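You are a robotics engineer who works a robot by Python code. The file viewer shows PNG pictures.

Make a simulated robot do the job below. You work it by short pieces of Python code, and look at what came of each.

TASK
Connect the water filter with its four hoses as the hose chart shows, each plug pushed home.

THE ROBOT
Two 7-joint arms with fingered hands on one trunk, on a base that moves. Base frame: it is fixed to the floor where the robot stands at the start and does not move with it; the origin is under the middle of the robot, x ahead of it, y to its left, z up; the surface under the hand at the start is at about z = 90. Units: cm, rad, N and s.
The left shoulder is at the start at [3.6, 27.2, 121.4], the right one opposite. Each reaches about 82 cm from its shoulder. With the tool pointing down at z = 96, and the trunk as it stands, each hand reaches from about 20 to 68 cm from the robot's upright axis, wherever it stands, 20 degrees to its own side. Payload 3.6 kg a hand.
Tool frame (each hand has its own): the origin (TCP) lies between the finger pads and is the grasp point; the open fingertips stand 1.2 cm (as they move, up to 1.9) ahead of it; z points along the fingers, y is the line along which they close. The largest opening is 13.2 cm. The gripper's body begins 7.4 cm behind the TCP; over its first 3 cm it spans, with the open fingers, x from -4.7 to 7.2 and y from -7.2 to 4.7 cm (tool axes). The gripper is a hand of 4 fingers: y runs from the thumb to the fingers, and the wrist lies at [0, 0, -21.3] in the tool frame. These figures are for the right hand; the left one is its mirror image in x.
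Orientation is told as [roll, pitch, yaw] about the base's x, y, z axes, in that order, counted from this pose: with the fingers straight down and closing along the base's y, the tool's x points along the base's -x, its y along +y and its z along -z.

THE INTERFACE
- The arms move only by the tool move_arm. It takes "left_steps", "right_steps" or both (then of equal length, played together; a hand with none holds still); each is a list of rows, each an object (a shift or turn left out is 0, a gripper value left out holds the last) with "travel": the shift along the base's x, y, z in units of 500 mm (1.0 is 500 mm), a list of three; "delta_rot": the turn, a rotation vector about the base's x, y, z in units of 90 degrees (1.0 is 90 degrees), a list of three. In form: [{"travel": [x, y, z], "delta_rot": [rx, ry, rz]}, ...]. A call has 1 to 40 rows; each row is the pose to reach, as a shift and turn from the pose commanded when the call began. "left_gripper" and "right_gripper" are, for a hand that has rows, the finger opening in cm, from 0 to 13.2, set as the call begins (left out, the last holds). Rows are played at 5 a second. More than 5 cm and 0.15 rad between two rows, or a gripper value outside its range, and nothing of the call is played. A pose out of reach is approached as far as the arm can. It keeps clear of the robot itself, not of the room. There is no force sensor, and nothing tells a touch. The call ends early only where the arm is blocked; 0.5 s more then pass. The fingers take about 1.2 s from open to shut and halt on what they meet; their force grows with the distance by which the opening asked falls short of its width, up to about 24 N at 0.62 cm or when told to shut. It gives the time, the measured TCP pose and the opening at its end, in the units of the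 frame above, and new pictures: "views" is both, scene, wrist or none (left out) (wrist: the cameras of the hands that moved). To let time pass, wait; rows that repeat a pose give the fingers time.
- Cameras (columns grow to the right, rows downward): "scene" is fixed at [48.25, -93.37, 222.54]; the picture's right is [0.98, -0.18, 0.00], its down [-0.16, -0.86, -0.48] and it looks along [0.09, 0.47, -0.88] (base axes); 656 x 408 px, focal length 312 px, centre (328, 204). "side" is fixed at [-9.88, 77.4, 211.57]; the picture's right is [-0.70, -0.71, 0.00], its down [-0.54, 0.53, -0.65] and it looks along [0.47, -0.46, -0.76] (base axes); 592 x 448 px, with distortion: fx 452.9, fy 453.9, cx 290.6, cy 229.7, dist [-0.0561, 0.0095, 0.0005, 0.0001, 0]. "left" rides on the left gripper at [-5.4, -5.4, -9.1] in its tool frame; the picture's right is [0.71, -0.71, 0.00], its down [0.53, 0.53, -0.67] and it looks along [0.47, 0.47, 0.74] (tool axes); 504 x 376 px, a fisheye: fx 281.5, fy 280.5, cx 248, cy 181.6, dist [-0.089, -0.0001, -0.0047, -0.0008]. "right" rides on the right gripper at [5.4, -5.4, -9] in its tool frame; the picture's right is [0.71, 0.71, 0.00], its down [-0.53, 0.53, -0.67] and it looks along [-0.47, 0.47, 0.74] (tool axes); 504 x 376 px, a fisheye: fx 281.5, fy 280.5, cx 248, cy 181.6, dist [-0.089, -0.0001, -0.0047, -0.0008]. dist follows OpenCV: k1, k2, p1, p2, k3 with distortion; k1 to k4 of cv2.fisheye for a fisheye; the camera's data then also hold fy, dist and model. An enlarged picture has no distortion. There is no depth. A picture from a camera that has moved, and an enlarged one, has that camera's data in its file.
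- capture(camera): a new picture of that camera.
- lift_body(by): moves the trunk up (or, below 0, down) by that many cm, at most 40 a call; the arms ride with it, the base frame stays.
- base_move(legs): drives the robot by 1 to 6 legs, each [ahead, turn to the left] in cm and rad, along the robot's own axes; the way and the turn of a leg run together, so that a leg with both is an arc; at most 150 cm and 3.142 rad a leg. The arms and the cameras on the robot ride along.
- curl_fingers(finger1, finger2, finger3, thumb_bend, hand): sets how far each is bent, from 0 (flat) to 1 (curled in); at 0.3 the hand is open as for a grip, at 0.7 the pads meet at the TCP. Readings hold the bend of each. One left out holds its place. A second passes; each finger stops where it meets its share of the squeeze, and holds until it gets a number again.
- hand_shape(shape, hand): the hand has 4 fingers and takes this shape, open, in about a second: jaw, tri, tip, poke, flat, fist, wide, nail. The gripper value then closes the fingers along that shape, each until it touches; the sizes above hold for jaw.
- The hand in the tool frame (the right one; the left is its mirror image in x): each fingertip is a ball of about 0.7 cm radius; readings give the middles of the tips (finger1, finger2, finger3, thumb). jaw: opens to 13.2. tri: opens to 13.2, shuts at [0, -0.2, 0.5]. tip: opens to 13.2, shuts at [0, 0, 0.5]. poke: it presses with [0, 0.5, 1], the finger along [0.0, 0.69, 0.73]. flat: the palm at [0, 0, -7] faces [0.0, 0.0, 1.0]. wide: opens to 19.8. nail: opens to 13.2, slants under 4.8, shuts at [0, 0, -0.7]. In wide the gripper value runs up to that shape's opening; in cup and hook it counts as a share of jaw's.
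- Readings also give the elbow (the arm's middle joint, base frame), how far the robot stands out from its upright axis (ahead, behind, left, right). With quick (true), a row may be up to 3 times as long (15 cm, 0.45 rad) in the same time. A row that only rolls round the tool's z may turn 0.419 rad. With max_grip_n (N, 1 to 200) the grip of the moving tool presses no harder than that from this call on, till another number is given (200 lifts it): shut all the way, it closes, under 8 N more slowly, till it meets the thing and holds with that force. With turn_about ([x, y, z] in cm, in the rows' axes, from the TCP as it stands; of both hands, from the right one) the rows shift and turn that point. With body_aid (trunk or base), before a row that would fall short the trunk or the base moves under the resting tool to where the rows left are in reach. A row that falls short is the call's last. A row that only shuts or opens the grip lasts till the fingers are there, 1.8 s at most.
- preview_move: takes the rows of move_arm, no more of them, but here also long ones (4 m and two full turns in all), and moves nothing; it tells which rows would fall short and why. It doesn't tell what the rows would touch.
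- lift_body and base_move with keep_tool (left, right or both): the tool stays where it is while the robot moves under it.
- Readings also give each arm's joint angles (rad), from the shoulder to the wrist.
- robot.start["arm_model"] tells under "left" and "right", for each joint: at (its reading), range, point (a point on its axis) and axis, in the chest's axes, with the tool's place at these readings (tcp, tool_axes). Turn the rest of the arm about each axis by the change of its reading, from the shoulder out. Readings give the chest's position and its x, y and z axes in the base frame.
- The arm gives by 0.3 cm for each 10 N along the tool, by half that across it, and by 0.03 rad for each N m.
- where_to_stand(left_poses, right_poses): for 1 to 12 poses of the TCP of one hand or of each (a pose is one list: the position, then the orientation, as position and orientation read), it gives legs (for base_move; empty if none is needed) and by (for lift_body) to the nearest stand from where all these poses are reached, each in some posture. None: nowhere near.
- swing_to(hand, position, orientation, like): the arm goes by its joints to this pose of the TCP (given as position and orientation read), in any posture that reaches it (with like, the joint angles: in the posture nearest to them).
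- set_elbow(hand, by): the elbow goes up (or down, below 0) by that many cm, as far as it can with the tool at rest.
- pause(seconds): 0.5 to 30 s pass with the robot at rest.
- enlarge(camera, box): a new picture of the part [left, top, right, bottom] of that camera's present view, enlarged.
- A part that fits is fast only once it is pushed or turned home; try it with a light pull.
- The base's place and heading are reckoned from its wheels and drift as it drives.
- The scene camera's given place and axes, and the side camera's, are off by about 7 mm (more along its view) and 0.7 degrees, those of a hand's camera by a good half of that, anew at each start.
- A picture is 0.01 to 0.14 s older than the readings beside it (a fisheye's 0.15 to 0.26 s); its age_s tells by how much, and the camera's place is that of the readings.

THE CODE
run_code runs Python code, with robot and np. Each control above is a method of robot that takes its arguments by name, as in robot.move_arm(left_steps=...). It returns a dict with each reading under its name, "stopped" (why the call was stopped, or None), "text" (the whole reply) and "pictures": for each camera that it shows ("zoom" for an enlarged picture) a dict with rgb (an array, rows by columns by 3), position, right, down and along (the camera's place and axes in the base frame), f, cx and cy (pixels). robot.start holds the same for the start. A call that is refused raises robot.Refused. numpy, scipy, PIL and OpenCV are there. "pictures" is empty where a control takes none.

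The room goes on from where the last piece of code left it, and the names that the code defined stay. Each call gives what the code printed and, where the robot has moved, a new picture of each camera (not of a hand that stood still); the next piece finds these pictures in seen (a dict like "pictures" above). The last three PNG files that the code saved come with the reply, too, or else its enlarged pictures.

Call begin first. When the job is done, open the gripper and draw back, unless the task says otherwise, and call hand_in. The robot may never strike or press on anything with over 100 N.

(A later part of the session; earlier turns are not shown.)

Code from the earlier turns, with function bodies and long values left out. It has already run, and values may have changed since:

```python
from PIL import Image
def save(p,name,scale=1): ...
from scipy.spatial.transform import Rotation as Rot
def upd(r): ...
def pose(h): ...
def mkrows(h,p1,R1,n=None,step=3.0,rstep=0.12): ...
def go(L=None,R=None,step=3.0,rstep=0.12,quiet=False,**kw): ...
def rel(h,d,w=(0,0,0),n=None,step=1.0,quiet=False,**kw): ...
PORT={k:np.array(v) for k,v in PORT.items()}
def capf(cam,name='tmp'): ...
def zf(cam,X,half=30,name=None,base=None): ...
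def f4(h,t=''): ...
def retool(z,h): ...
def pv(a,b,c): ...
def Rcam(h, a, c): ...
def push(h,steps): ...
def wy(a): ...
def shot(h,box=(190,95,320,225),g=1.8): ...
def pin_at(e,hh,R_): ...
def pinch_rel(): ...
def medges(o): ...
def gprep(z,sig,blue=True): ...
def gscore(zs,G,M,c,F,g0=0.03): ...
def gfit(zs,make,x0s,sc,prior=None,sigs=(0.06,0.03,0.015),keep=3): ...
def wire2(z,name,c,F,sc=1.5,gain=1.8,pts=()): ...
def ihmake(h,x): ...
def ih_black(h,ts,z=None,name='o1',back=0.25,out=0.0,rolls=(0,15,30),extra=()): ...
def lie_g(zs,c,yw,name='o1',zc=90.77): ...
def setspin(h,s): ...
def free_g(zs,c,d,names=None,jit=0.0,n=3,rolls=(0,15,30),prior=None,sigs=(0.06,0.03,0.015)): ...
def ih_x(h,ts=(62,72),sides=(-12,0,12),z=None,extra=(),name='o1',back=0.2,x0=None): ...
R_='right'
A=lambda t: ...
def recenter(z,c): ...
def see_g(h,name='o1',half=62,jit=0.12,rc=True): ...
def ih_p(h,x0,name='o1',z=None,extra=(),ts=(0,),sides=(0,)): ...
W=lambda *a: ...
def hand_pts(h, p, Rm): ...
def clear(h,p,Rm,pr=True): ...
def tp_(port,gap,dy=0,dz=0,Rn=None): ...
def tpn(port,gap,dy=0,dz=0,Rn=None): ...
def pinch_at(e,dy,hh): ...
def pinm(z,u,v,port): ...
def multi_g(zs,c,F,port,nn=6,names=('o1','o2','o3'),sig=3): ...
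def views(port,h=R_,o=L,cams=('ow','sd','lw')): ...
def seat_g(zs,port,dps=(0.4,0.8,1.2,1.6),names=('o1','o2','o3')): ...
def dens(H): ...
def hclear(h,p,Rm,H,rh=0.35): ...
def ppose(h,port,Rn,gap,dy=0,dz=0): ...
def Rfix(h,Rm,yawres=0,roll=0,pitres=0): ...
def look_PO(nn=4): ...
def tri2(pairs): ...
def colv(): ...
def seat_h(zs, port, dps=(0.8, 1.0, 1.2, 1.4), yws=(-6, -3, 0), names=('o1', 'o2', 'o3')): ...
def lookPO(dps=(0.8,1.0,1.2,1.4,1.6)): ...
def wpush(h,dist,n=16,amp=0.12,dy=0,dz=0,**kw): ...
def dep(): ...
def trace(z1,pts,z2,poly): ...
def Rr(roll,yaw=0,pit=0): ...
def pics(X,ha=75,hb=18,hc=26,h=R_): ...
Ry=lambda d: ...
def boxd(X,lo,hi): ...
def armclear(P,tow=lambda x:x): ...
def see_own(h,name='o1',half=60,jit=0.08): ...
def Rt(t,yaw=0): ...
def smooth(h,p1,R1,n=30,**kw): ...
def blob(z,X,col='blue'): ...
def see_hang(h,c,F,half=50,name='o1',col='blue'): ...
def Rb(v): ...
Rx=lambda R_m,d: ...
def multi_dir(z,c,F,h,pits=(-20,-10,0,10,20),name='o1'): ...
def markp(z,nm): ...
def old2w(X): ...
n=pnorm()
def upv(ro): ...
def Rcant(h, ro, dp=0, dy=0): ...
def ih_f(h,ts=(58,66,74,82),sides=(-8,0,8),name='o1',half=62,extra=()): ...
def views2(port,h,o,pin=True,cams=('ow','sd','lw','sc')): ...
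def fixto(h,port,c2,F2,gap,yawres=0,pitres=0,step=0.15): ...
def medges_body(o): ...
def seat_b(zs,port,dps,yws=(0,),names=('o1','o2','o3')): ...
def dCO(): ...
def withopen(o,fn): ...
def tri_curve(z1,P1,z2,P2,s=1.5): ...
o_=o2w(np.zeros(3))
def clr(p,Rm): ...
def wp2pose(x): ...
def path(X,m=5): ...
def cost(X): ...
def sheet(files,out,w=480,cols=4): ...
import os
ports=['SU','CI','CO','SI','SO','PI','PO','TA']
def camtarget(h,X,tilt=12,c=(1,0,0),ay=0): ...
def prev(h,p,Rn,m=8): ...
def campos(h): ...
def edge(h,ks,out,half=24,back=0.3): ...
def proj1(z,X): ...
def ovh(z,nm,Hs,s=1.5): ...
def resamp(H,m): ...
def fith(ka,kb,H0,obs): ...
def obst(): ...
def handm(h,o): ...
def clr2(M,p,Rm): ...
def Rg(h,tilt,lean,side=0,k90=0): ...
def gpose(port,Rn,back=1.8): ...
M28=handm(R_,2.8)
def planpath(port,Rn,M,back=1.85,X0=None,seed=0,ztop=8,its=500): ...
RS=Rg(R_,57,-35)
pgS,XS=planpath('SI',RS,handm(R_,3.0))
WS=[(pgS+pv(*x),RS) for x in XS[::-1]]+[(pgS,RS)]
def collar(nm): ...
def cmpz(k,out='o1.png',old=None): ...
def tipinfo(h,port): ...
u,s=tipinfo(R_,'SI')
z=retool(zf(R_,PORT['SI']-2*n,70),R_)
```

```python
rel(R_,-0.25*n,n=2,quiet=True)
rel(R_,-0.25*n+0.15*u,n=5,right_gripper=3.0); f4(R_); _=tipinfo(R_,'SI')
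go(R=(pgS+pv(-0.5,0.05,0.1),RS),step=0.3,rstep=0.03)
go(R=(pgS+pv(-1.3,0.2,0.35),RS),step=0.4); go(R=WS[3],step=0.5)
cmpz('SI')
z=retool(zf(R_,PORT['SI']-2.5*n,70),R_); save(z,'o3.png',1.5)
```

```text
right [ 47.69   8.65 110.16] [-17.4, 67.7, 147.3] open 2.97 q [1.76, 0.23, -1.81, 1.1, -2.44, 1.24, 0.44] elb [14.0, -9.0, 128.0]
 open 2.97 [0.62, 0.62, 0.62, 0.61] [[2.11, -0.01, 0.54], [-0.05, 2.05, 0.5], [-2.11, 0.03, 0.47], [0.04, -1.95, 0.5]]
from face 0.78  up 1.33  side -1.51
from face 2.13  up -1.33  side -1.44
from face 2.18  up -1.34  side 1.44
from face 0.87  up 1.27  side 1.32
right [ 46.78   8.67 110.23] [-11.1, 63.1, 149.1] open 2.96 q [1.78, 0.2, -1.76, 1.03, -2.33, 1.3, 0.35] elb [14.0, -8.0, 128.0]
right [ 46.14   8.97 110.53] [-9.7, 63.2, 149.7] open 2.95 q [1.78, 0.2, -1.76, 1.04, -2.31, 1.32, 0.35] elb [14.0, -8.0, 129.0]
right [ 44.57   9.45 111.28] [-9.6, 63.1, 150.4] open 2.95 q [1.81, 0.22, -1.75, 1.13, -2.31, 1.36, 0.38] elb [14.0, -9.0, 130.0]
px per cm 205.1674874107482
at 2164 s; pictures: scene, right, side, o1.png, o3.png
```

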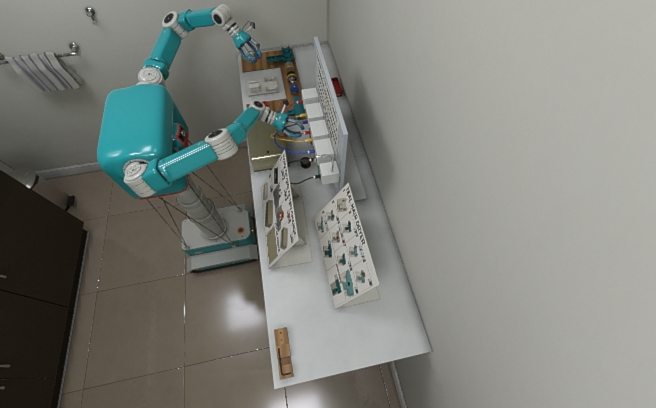

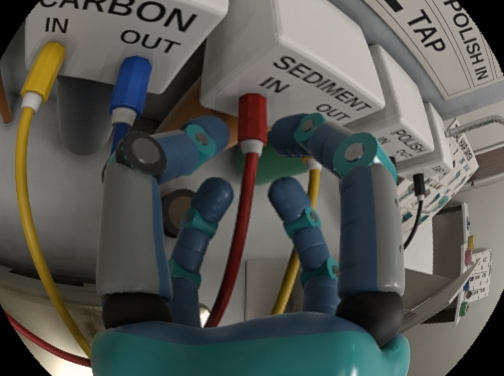

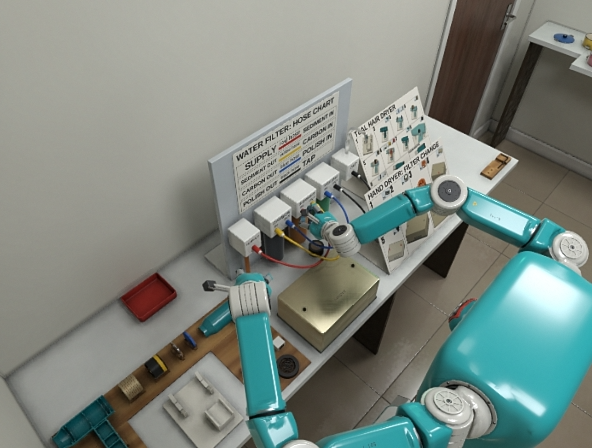

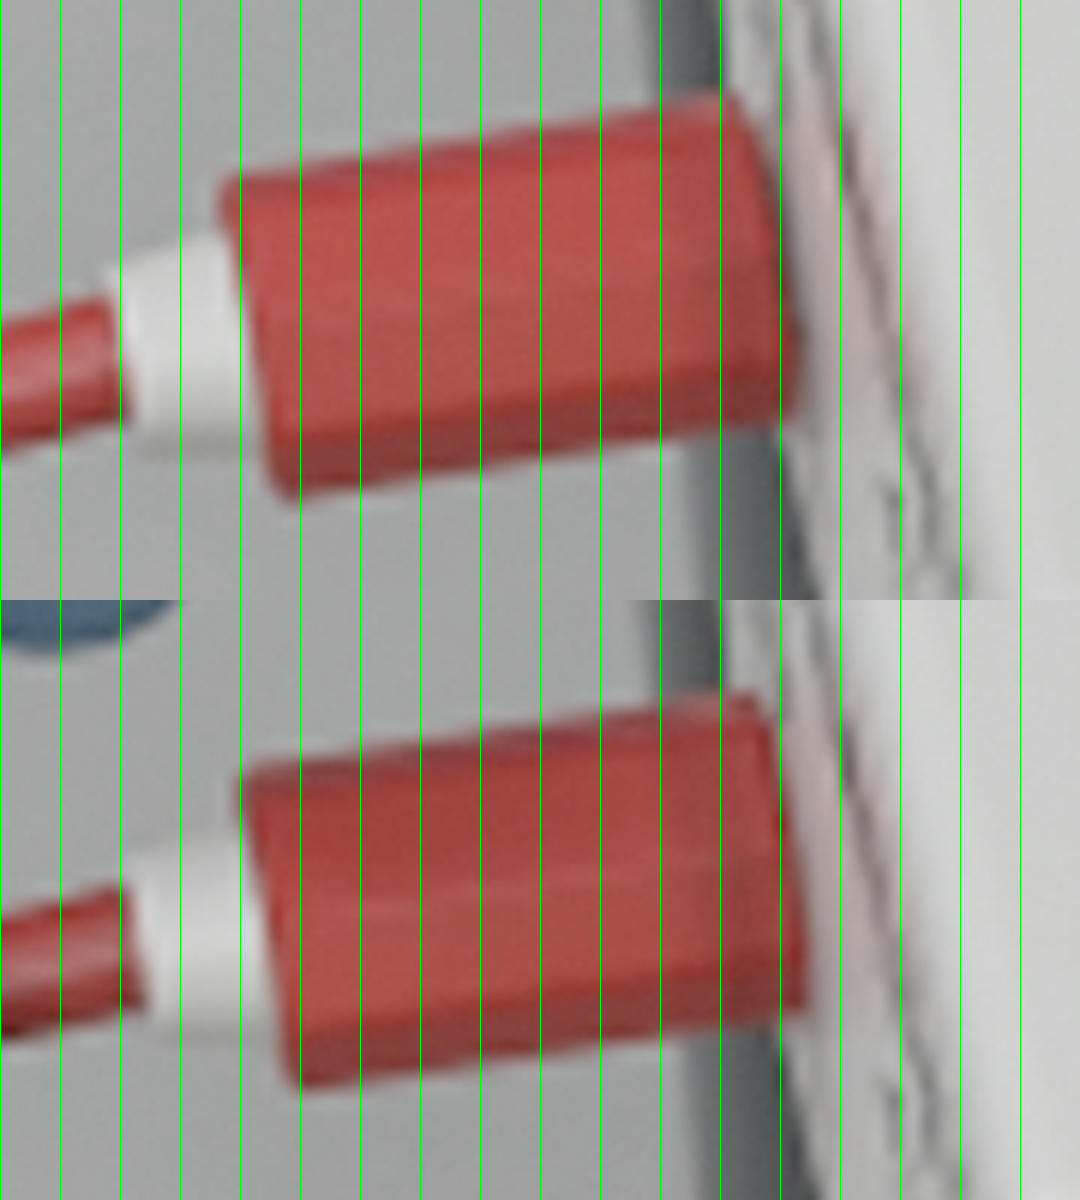

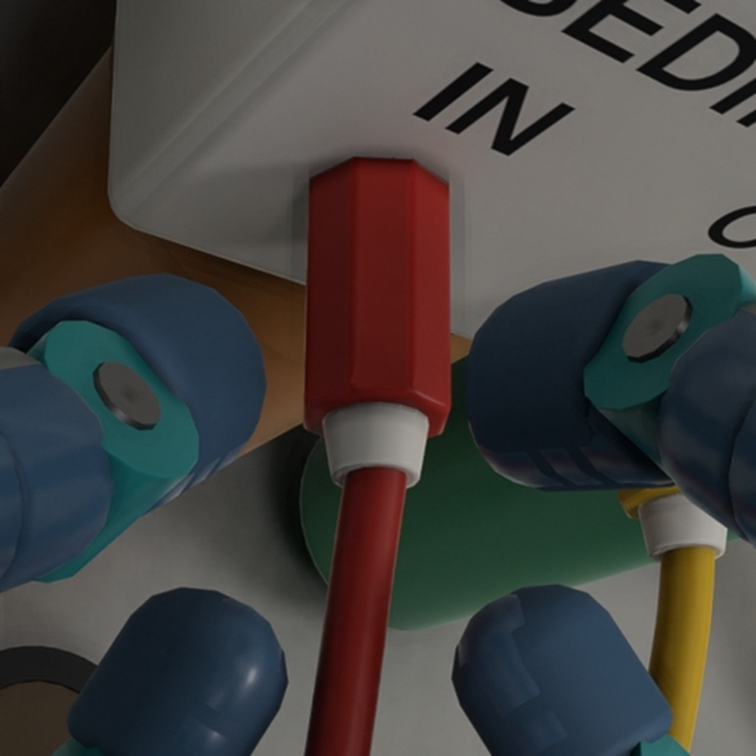

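```python
go(R=WS[2],step=0.6); go(R=WS[0],step=1); go(R=(WS[0][0]+np.array([-2,-2,6]),RS),step=1.5)
def viewopts(h,port,opts,ks):
    for (dy,dz,tilt,ay,c) in opts:
        XC=PORT[port]+pv(-0.1,dy,dz); p,Rn=camtarget(h,XC,tilt,c,ay); print('--',dy,dz,tilt,ay,c,np.degrees(Rot.from_matrix(Rn@pose(h)[1].T).magnitude()).round()); clear(h,p,Rn)
        print(robot.preview_move(**{h+'_steps':mkrows(h,p,Rn,8)})['text'].split('\n')[0][:200])
        sg=1 if h==R_ else -1; cr=Rn@np.array([.71,.71*sg,0]); cd=Rn@np.array([-.53*sg,.53,-.67]); ca=Rn@np.array([-.47*sg,.47,.74]); o=[]
        for k in ks:
            d=PORT[k]-XC; d/=np.linalg.norm(d); th=np.arccos(d@ca); ph=np.arctan2(d@cd,d@cr); r_=281*th*(1-.089*th*th); o.append((k,int(248+r_*np.cos(ph)),int(182+r_*np.sin(ph))))
        print(o)
viewopts(R_,'SO',[(0,21,20,0,(1,0,0)),(4,21,22,-0.3,(1,0.3,0)),(0,21,25,0,(1,0.3,0)),(-3,21,22,0.2,(1,0,0))],ports)
```

```text
right [ 45.7   11.76 114.56] [-10.6, 62.9, 149.7] open 2.95 q [1.85, 0.15, -1.71, 0.96, -2.26, 1.34, 0.27] elb [13.0, -6.0, 130.0]
right [ 45.16  11.88 118.03] [-10.6, 62.7, 149.2] open 2.95 q [1.91, 0.17, -1.68, 0.98, -2.22, 1.38, 0.23] elb [13.0, -6.0, 132.0]
right [ 42.86   9.95 124.05] [-9.6, 63.0, 150.1] open 2.95 q [2.0, 0.31, -1.63, 1.15, -2.16, 1.46, 0.2] elb [12.0, -9.0, 137.0]
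-- 0 21 20 0 (1, 0, 0) 51.0
right [ 54.4   2.2 119.8] {'sign': np.float64(8.49), 'heads': np.float64(4.5), 'panel': np.float64(5.48), 'spout': 9}
every row is in reach
[('SU', 16, 114), ('CI', 70, 97), ('CO', 110, 88), ('SI', 185, 75), ('SO', 247, 71), ('PI', 335, 74), ('PO', 385, 81), ('TA', 456, 96)]
-- 4 21 22 -0.3 (1, 0.3, 0) 38.0
right [ 54.7   0.7 121. ] {'sign': 9, 'heads': np.float64(5.03), 'panel': np.float64(5.51), 'spout': 9}
right hand would fall short: row 7, 8 (row 7: the arm is stretched; short by 0.3 cm and 0.035 rad; the last pose is in reach with the trunk moved by 15.0 cm; with body_aid the robot looks for a place 
[('SU', -44, 72), ('CI', 9, 60), ('CO', 50, 57), ('SI', 125, 58), ('SO', 184, 65), ('PI', 263, 80), ('PO', 308, 93), ('TA', 370, 116)]
-- 0 21 25 0 (1, 0.3, 0) 41.0
right [ 55.7  -0.2 119.6] {'sign': np.float64(8.24), 'heads': np.float64(3.96), 'panel': np.float64(5.6), 'spout': 9}
every row is in reach
[('SU', -6, 70), ('CI', 43, 69), ('CO', 80, 72), ('SI', 150, 80), ('SO', 208, 90), ('PI', 296, 111), ('PO', 346, 130), ('TA', 416, 159)]
-- -3 21 22 0.2 (1, 0, 0) 59.0
right [ 54.7   1.6 119.9] {'sign': np.float64(7.74), 'heads': np.float64(4.35), 'panel': np.float64(5.51), 'spout': 9}
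every row is in reach
[('SU', 53, 109), ('CI', 102, 97), ('CO', 138, 91), ('SI', 208, 81), ('SO', 268, 79), ('PI', 356, 85), ('PO', 410, 92), ('TA', 486, 111)]
at 2168 s; pictures: scene, right, side
```

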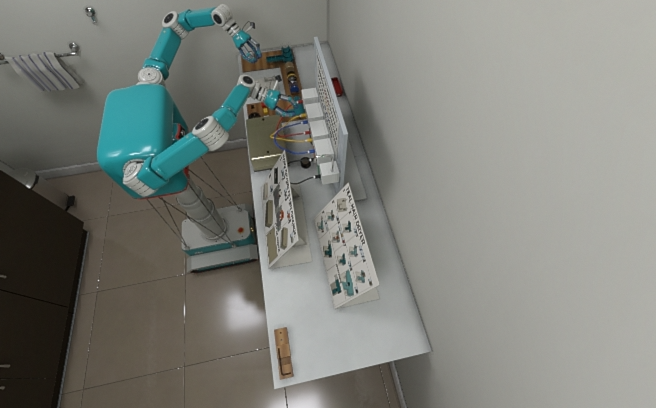

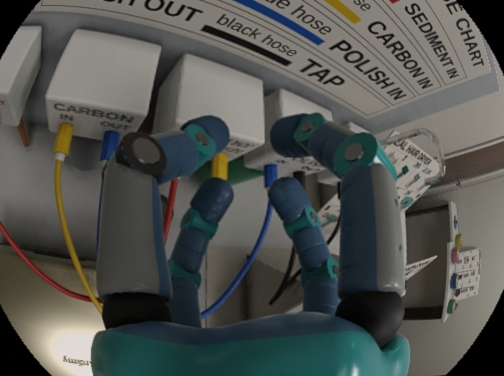

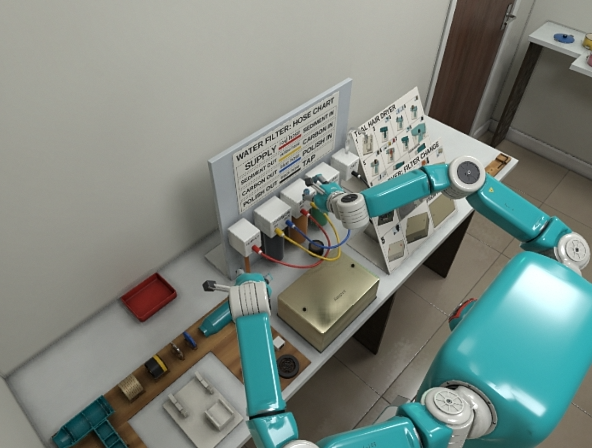

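```python
p,Rn=camtarget(R_,PORT['SO']+pv(-0.3,0,21.5),21,(1,0,0),0); go(R=(p,Rn),step=1.5,rstep=0.09); upd(robot.pause(seconds=1))
def edge(h,ks,out,half=24,back=0.3,cols=4,w=480):
    fs=[]; base=capf(h); print('cam ahead of face',((np.array(base['position'])-PORT['CI'])@n).round(2)); 
    for k in ks:
        z=zf(h,PORT[k]-back*n,half,base=base)
        if z is None: continue
        im=Image.fromarray((np.clip(np.array(z['rgb'])/255.,0,1)**(1/1.5)*255).astype(np.uint8)); u_,v_=proj1(retool(z,h),[PORT[k]-back*n])[0]; r_=im.width//4
        im=im.crop((int(u_-r_),int(v_-r_),int(u_+r_),int(v_+r_))); im.save('a_%s.png'%k); fs.append('a_%s.png'%k)
    sheet(fs,out,w=w,cols=cols)
    for f in fs: os.remove(f)
edge(R_,ports,'o1.png',32)
```

```text
right [ 45.74   4.   120.29] [-15.1, 14.8, 133.0] open 2.95 q [1.88, 0.24, -1.28, 0.37, -1.63, 1.49, -0.24] elb [13.0, -9.0, 133.0]
cam ahead of face 0.14
at 2172 s; pictures: scene, right, side, o1.png
```

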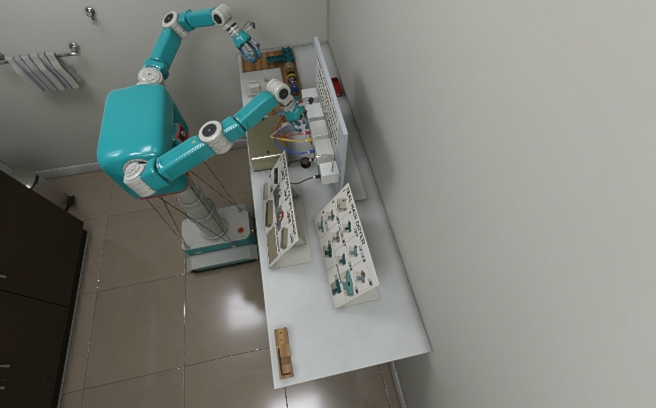

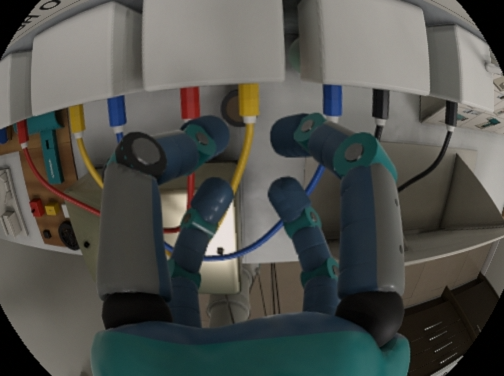

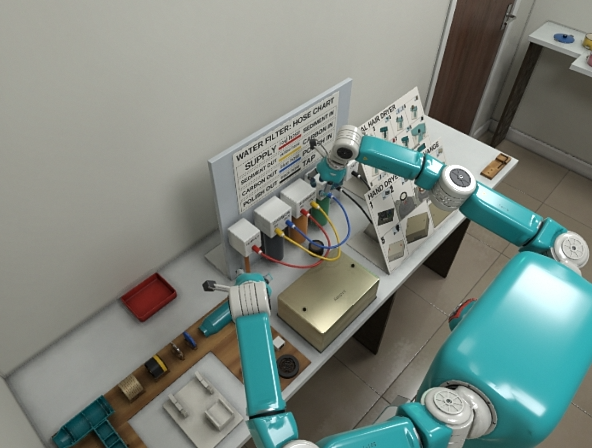

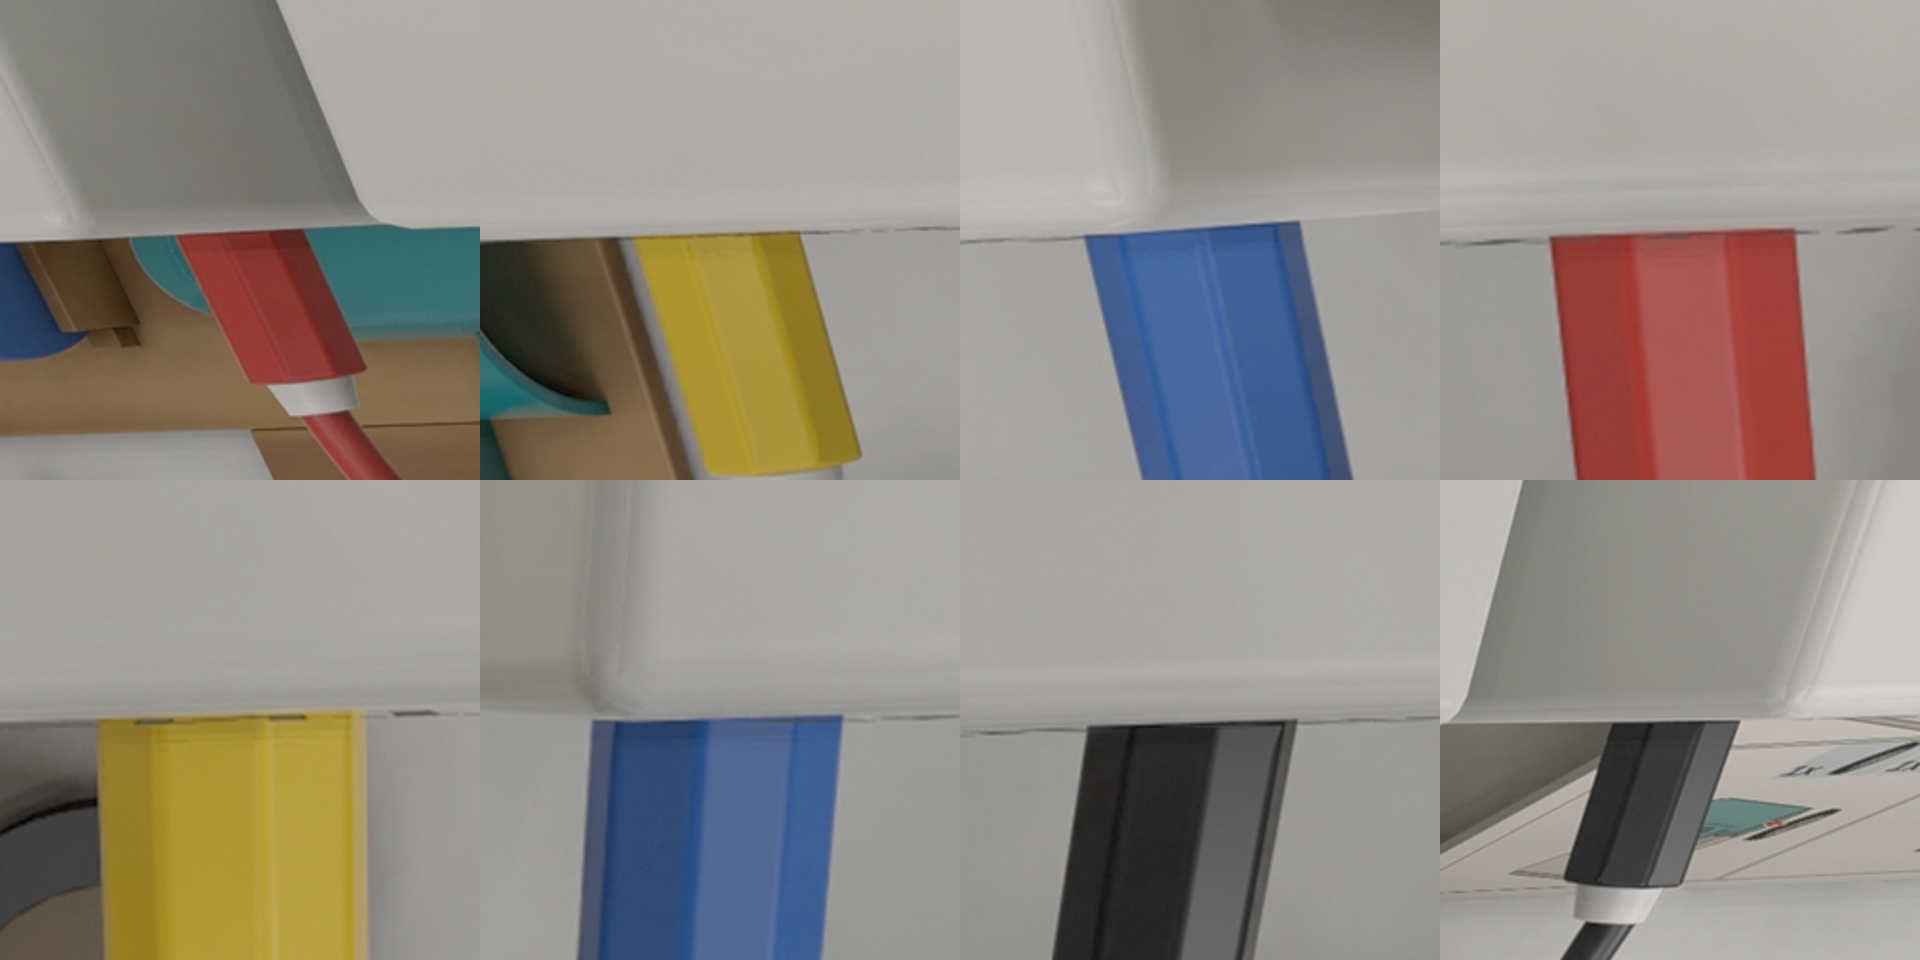

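```python
rel(R_,-0.55*n,step=0.3); upd(robot.pause(seconds=1))
edge(R_,ports,'o1.png',32)
```

```text
right [ 45.11   3.97 120.38] [-15.1, 15.0, 133.0] open 2.95 q [1.86, 0.31, -1.28, 0.52, -1.64, 1.5, -0.16] elb [13.0, -10.0, 133.0]
cam ahead of face -0.45
at 2174 s; pictures: scene, right, side, o1.png
```

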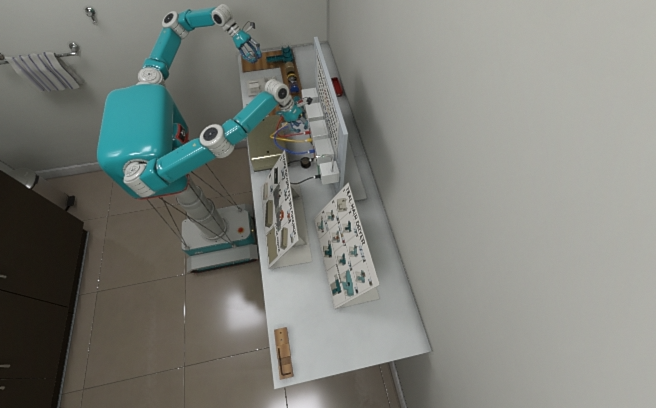

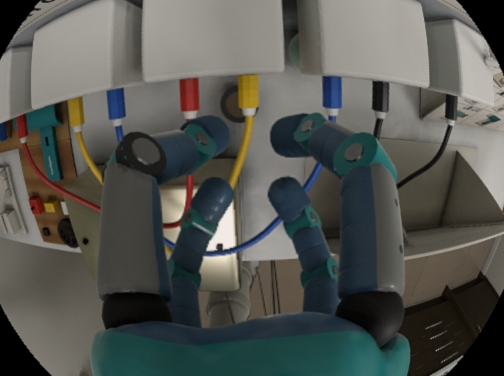

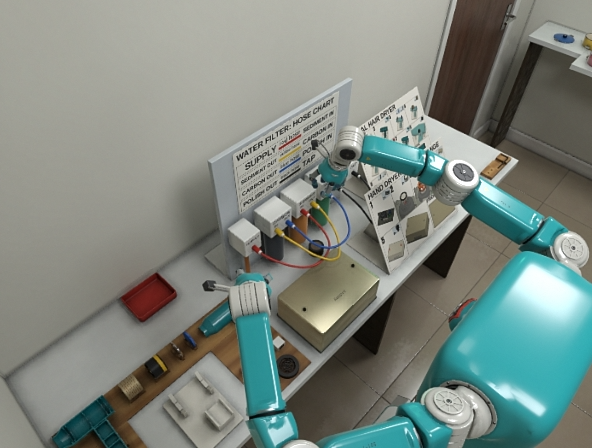

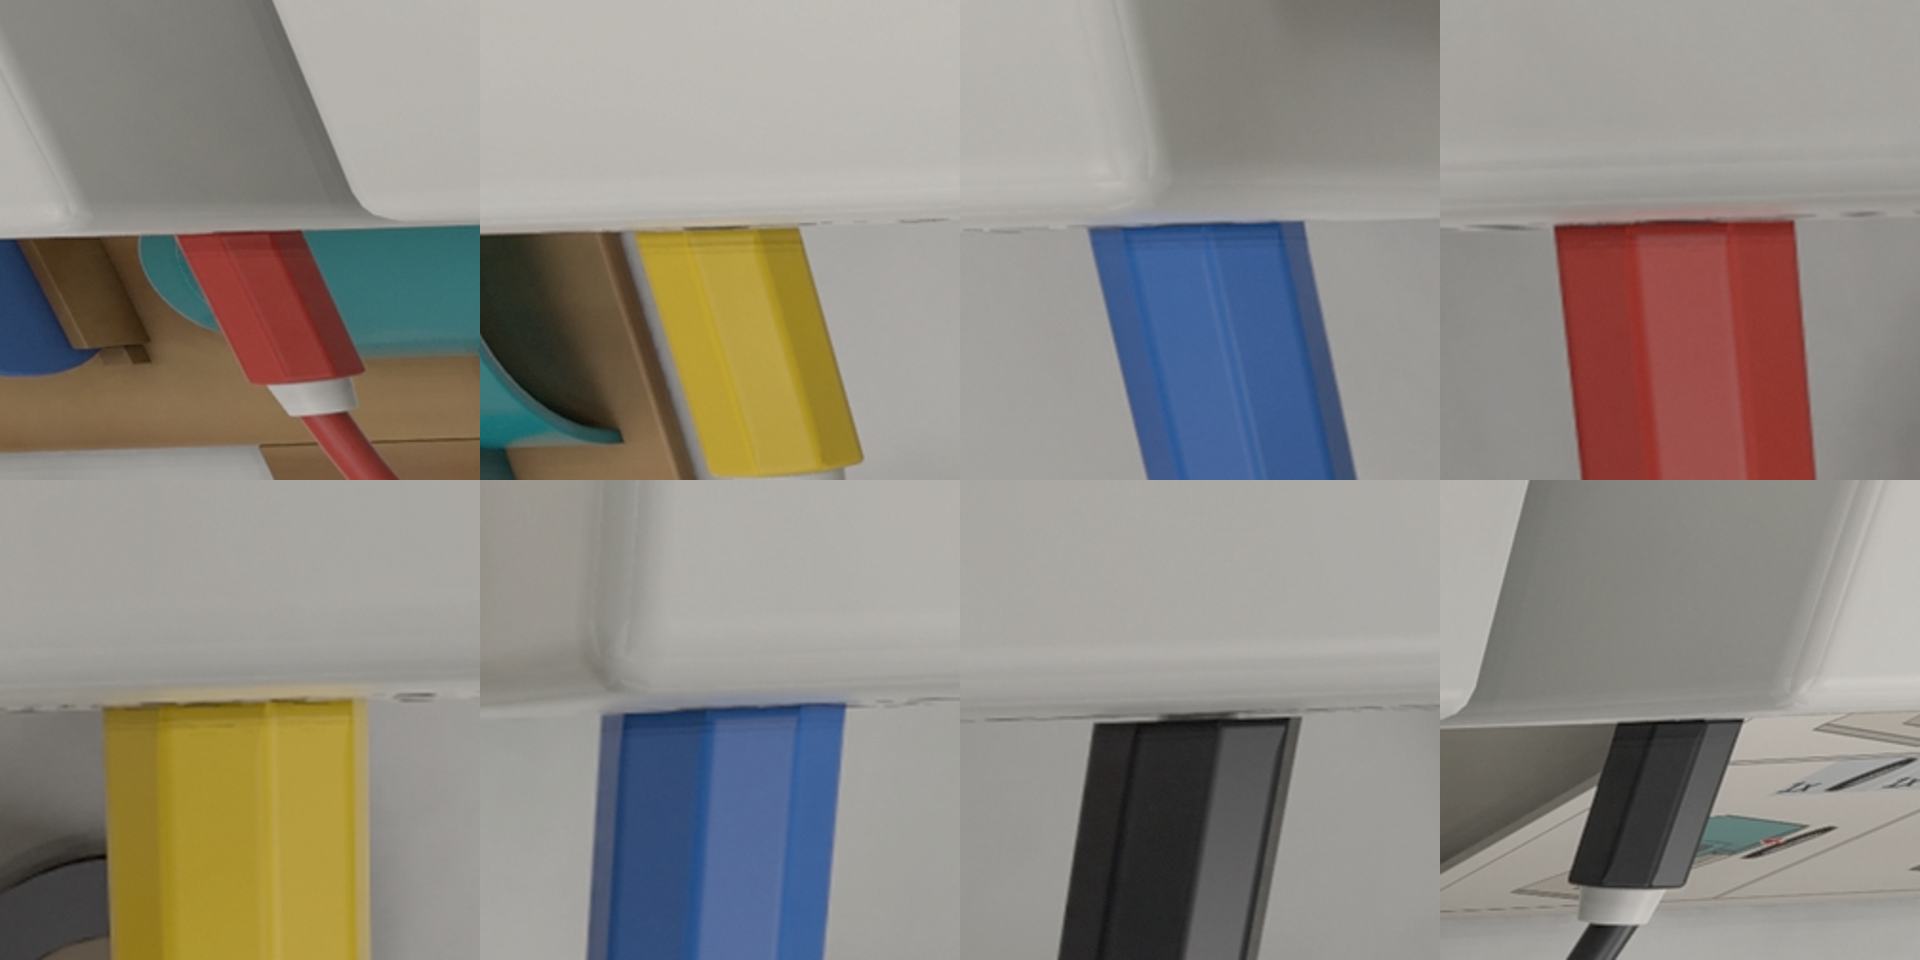

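```python
def clr3(M,p,Rm):
    HC,HRr=M; C=p+HC@Rm.T; out=list(clr2(M,p,Rm))
    w=C+o_; a=np.array([31.3,90]); b=np.array([45.4,116.6]); q=w[:,[0,2]]; s_=np.clip((q-a)@(b-a)/((b-a)@(b-a)),0,1); dxz=np.linalg.norm(q-a-s_[:,None]*(b-a),axis=1)
    out.append((np.hypot(dxz,np.maximum(0,w[:,1]+6.55))-HRr-0.3).min())
    sp=np.array([(63.6,-19.8,z) for z in np.arange(115,124.1,.5)]+[(60.1+3.5*np.cos(t),-19.85,124+3.5*np.sin(t)) for t in np.linspace(0,np.pi,20)]+[(56.6,-19.9,123)])
    out.append((np.linalg.norm(w[:,None]-sp[None],axis=2)-HRr[:,None]-0.55).min())
    return np.array(out)
res_=[]
for tilt in (40,45,50,55,60,65):
  for lean in range(-60,61,10):
    for side in (-20,-10,0,10,20):
        Rn=Rg(R_,tilt,lean,side); p=gpose('PO',Rn,2.0); c_=clr3(M28,p,Rn); res_.append((min(c_[2],c_[5],c_[6]),tilt,lean,side,c_[2:].round(2)))
res_.sort(key=lambda x:-x[0])
for t_ in (40,45,50,55,60,65):
    for r_ in [r for r in res_ if r[1]==t_][:2]: print(r_[1:])
res_=[]
for tilt in (60,65,70):
  for lean in range(-60,61,10):
    for side in (-10,0,10):
        Rn=Rg(R_,tilt,lean,side); p=gpose('CI',Rn,1.85); c_=clr3(M28,p,Rn); res_.append((min(c_[0],c_[2],c_[1]+0.5),tilt,lean,side,c_[[0,1,2,4]].round(2)))
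res_.sort(key=lambda x:-x[0])
for t_ in (60,65,70):
    for r_ in [r for r in res_ if r[1]==t_][:3]: print('CI',r_[1:])
```

```text
(40, -10, 20, array([ 1.51, -0.16, -0.36,  1.77,  6.9 ]))
(40, 0, 20, array([ 1.8 , -0.15, -0.36,  1.5 ,  5.26]))
(45, -20, 20, array([ 1.27, -0.3 , -0.3 ,  0.98,  8.08]))
(45, 40, -20, array([ 0.98, -0.13, -0.3 ,  0.92,  3.39]))
(50, 30, -20, array([ 0.52, -0.08, -0.24,  0.06,  5.73]))
(50, -30, 20, array([ 0.91, -0.54, -0.24,  0.06,  9.4 ]))
(55, -30, -10, array([-0.14,  0.14,  0.03,  0.07, 10.86]))
(55, -10, -20, array([-0.66, -0.01, -0.17,  0.06, 10.57]))
(60, -30, -10, array([-0.11,  0.2 ,  0.13, -0.43, 10.93]))
(60, -10, -20, array([-0.52,  0.04, -0.09, -0.14, 10.63]))
(65, -10, -20, array([-0.51,  0.11,  0.01, -0.29, 10.7 ]))
(65, -30, -20, array([-0.6 ,  0.12,  0.01,  1.17, 11.18]))
CI (60, -60, 0, array([1.1 , 0.3 , 1.2 , 0.21]))
CI (60, -40, 0, array([2.2 , 0.3 , 1.03, 0.21]))
CI (60, -50, 0, array([1.67, 0.3 , 1.07, 0.21]))
CI (65, -40, 0, array([1.93, 0.34, 0.97, 0.32]))
CI (65, -60, 0, array([1.12, 0.34, 1.13, 0.32]))
CI (65, -50, 0, array([1.53, 0.34, 1.  , 0.32]))
CI (70, -60, 0, array([1.16, 0.38, 1.07, 0.44]))
CI (70, -50, 0, array([1.43, 0.38, 0.95, 0.44]))
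CI (70, -20, -10, array([1.02, 0.28, 0.83, 0.2 ]))
at 2174 s; pictures: none, as the robot has not moved
```

```python
p,Rm=pose(R_); d=pv(0.25,-7.5,-2.5); c_=clr3(handm(R_,2.95),p+d,Rm); print(c_.round(2)); clear(R_,p+d,Rm)
rel(R_,d,step=1.0); upd(robot.pause(seconds=1))
def edge1(h,k,out):
    base=capf(h); z=zf(h,PORT[k]-0.3*n,32,base=base); print('cam from face',((np.array(retool(z,h)['position'])-PORT[k])@n).round(2))
    im=Image.fromarray((np.clip(np.array(z['rgb'])/255.,0,1)**(1/1.5)*255).astype(np.uint8)); u_,v_=proj1(retool(z,h),[PORT[k]-0.2*n])[0]
    im.crop((int(u_-120),int(v_-50),int(u_+120),int(v_+50))).resize((1200,500),Image.BICUBIC).save(out)
edge1(R_,'PO','a1.png'); edge1(R_,'PI','a2.png'); edge1(R_,'TA','a3.png'); sheet(['a1.png','a2.png','a3.png'],'o1.png',w=1200,cols=1)
for f in ('a1.png','a2.png','a3.png'): os.remove(f)
```

```text
[11.36  8.    5.9   6.1   3.17  4.76 10.29]
right [ 54.3  -5.3 117.9] {'sign': np.float64(4.77), 'heads': np.float64(3.07), 'panel': np.float64(5.94), 'spout': 9}
right [ 45.67  -3.56 117.71] [-15.1, 15.0, 133.0] open 2.95 q [1.75, 0.56, -1.29, 0.83, -1.65, 1.46, -0.12] elb [14.0, -19.0, 132.0]
cam from face -0.15
cam from face -0.14
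cam from face -0.15
at 2177 s; pictures: scene, right, side, o1.png
```

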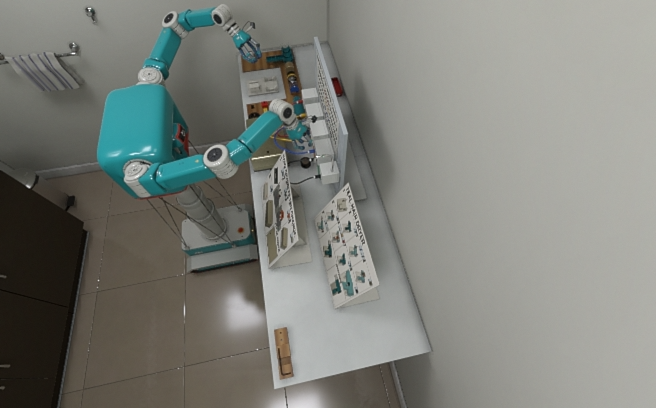

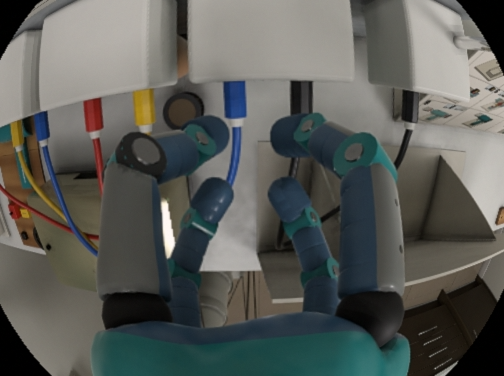

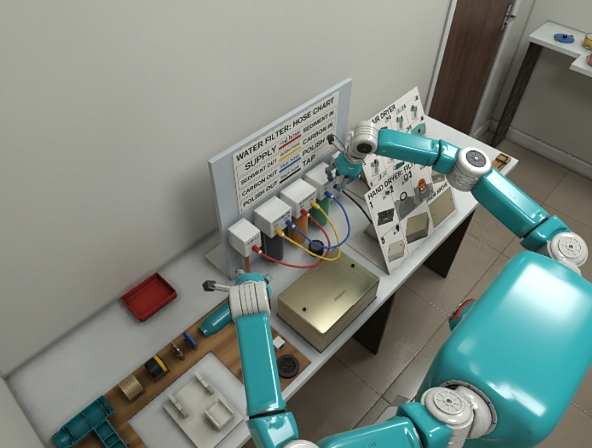

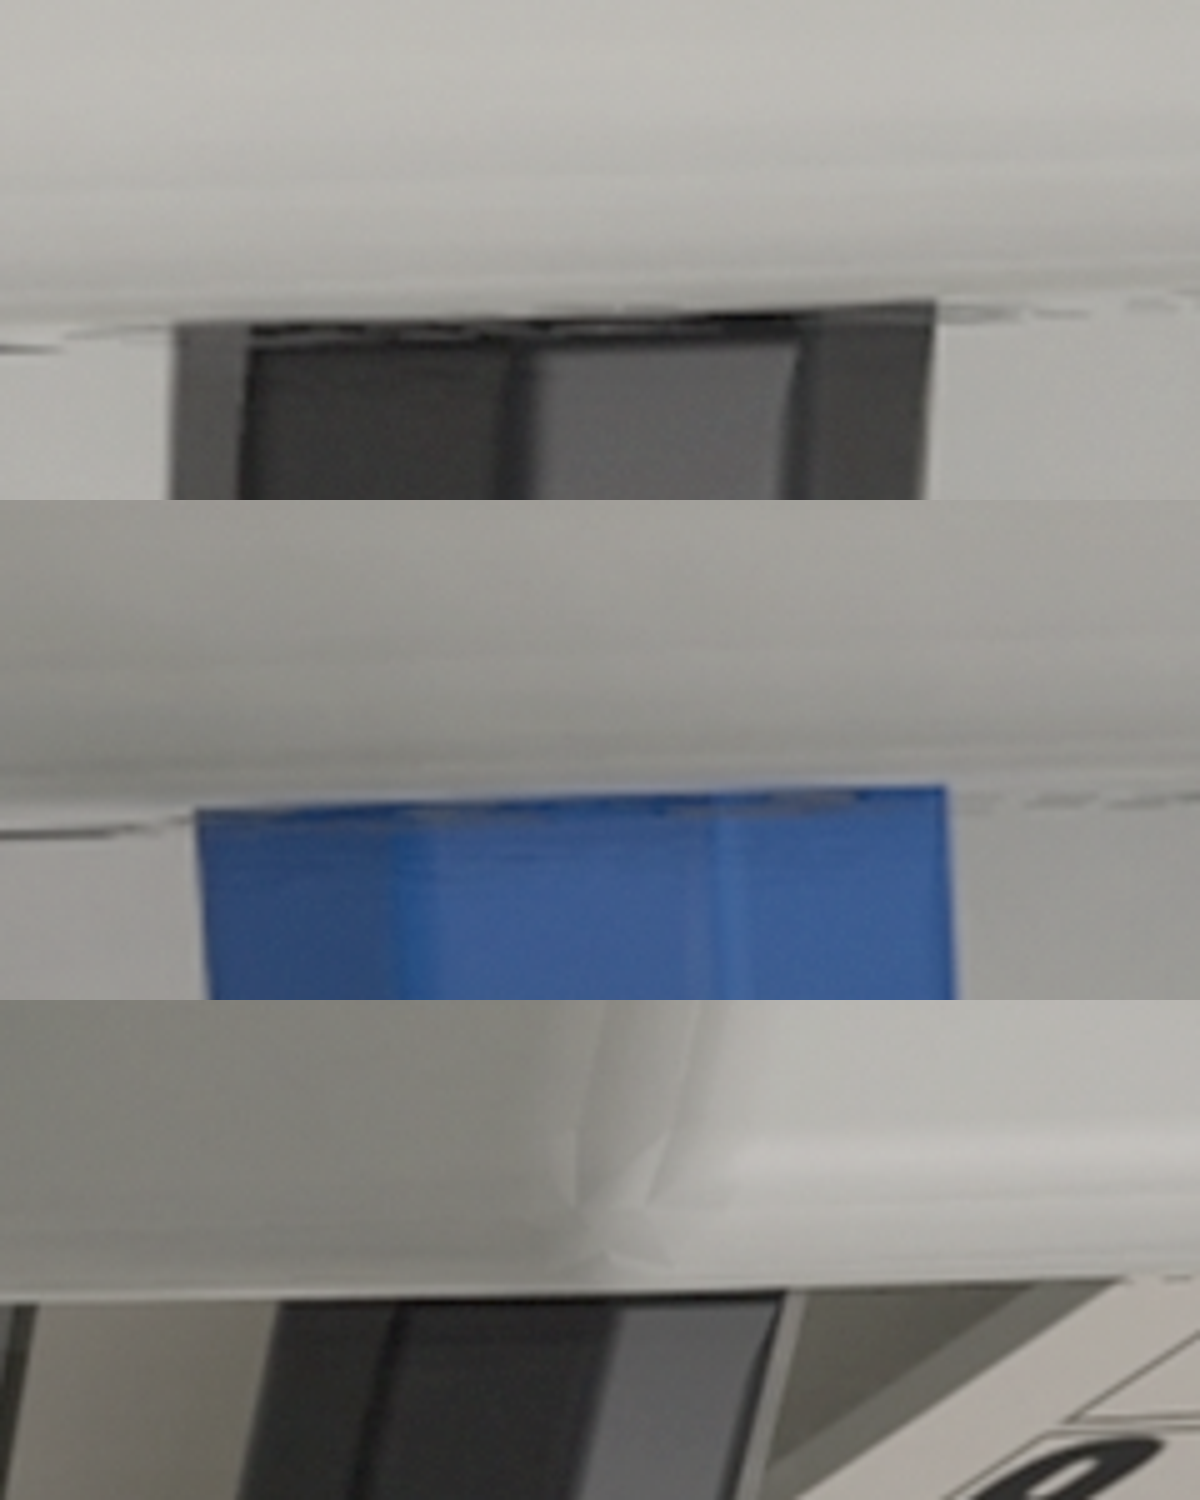

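```python
rel(R_,(-3,3,5),step=1.5)
p,Rm=pose(R_); Rn=Rcam(R_,(0.7,0.1,-0.7),(0.7,0.1,0.7)); pt=W(33,-8,130); prev(R_,pt,Rn)
go(R=(pt,Rn),step=2,rstep=0.08)
upd(robot.move_arm(left_steps=[{'travel':[-0.04*k,0,0]} for k in (1,2,3)],right_steps=[{'travel':[-0.02*k,0,0]} for k in (1,2,3)],left_gripper=8,right_gripper=8))
r=upd(robot.pause(seconds=4)); print(r['text'][:900])
for cam,nm in (('scene','o1'),('side','o2')):
    a=np.array(robot.start['pictures'][cam]['rgb']).astype(np.uint8); b=np.array(robot.capture(camera=cam)['pictures'][cam]['rgb']).astype(np.uint8)
    box=(200,20,450,400) if cam=='scene' else (40,60,540,448)
    ia,ib=[Image.fromarray(x).crop(box) for x in (a,b)]; s_=3 if cam=='scene' else 2
    o=Image.new('RGB',(ia.width*2,ia.height)); o.paste(ia,(0,0)); o.paste(ib,(ia.width,0)); o.resize((o.width*s_,o.height*s_),Image.BICUBIC).save(nm+'.png')
z=zf('side',np.array([58,5,117.]),70); save(z,'o3.png',2)
```

```text
right [ 42.68  -0.48 122.83] [-15.1, 15.0, 133.0] open 2.95 q [1.84, 0.56, -1.27, 0.91, -1.62, 1.56, -0.02] elb [13.0, -18.0, 135.0]
every row is in reach
right fingertips at the last pose, as now bent (base frame): [[25.8, -7.5, 130.8], [23.8, -7.9, 128.5], [23.3, -4.9, 128.7], [25.5, -4.5, 130.8]]
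right [ 24.07  -6.14 129.95] [-36.0, 30.0, 133.0] open 2.95 q [1.88, 1.23, -1.1, 2.17, -1.7, 1.5, 0.51] elb [4.0, -36.0, 139.0]
clock: 2185.8
left_position: [23.84, 44.74, 125.55]
left_orientation: [-0.66, 0.331, 1.299]
left_opening: 7.94
left_shape: jaw
left_bend: [0.46, 0.46, 0.46, 0.46]
left_fingertips: [[-4.7, 0.05, 0.49], [-0.02, 4.56, 0.51], [4.76, -0.02, 0.53], [-0.05, -4.65, 0.59]]
left_joint angles: [1.316, 1.7, -0.853, 1.957, 1.995, -1.107, -2.667]
left_elbow: [-11.13, 67.83, 132.97]
right_position: [21.06, -6.24, 129.95]
right_orientation: [-0.627, 0.525, 2.323]
right_opening: 7.95
right_shape: jaw
right_bend: [0.46, 0.46, 0.46, 0.46]
right_fingertips: [[4.63, -0.04, 0.48], [0.01, 4.57, 0.55], [-4.58, 0.02, 0.59], [0.02, -4.54, 0.54]]
right_joint angles: [1.902, 1.253, -1.072, 2.257, -1.651, 1.536, 0.583]
right_elbow: [2.88, -36.62, 139.53]
trunk travel left (down, up): [-50.3, 17.2]
robot x, y, heading: [-21.33, 10.52, 0.028]
stands out: [51.3, 26.0, 64.0, 54.4]
chest position: [-21.06, 10.54, 122.61]
at 2186 s; pictures: scene, right, left, side, o1.png, o2.png, o3.png
```

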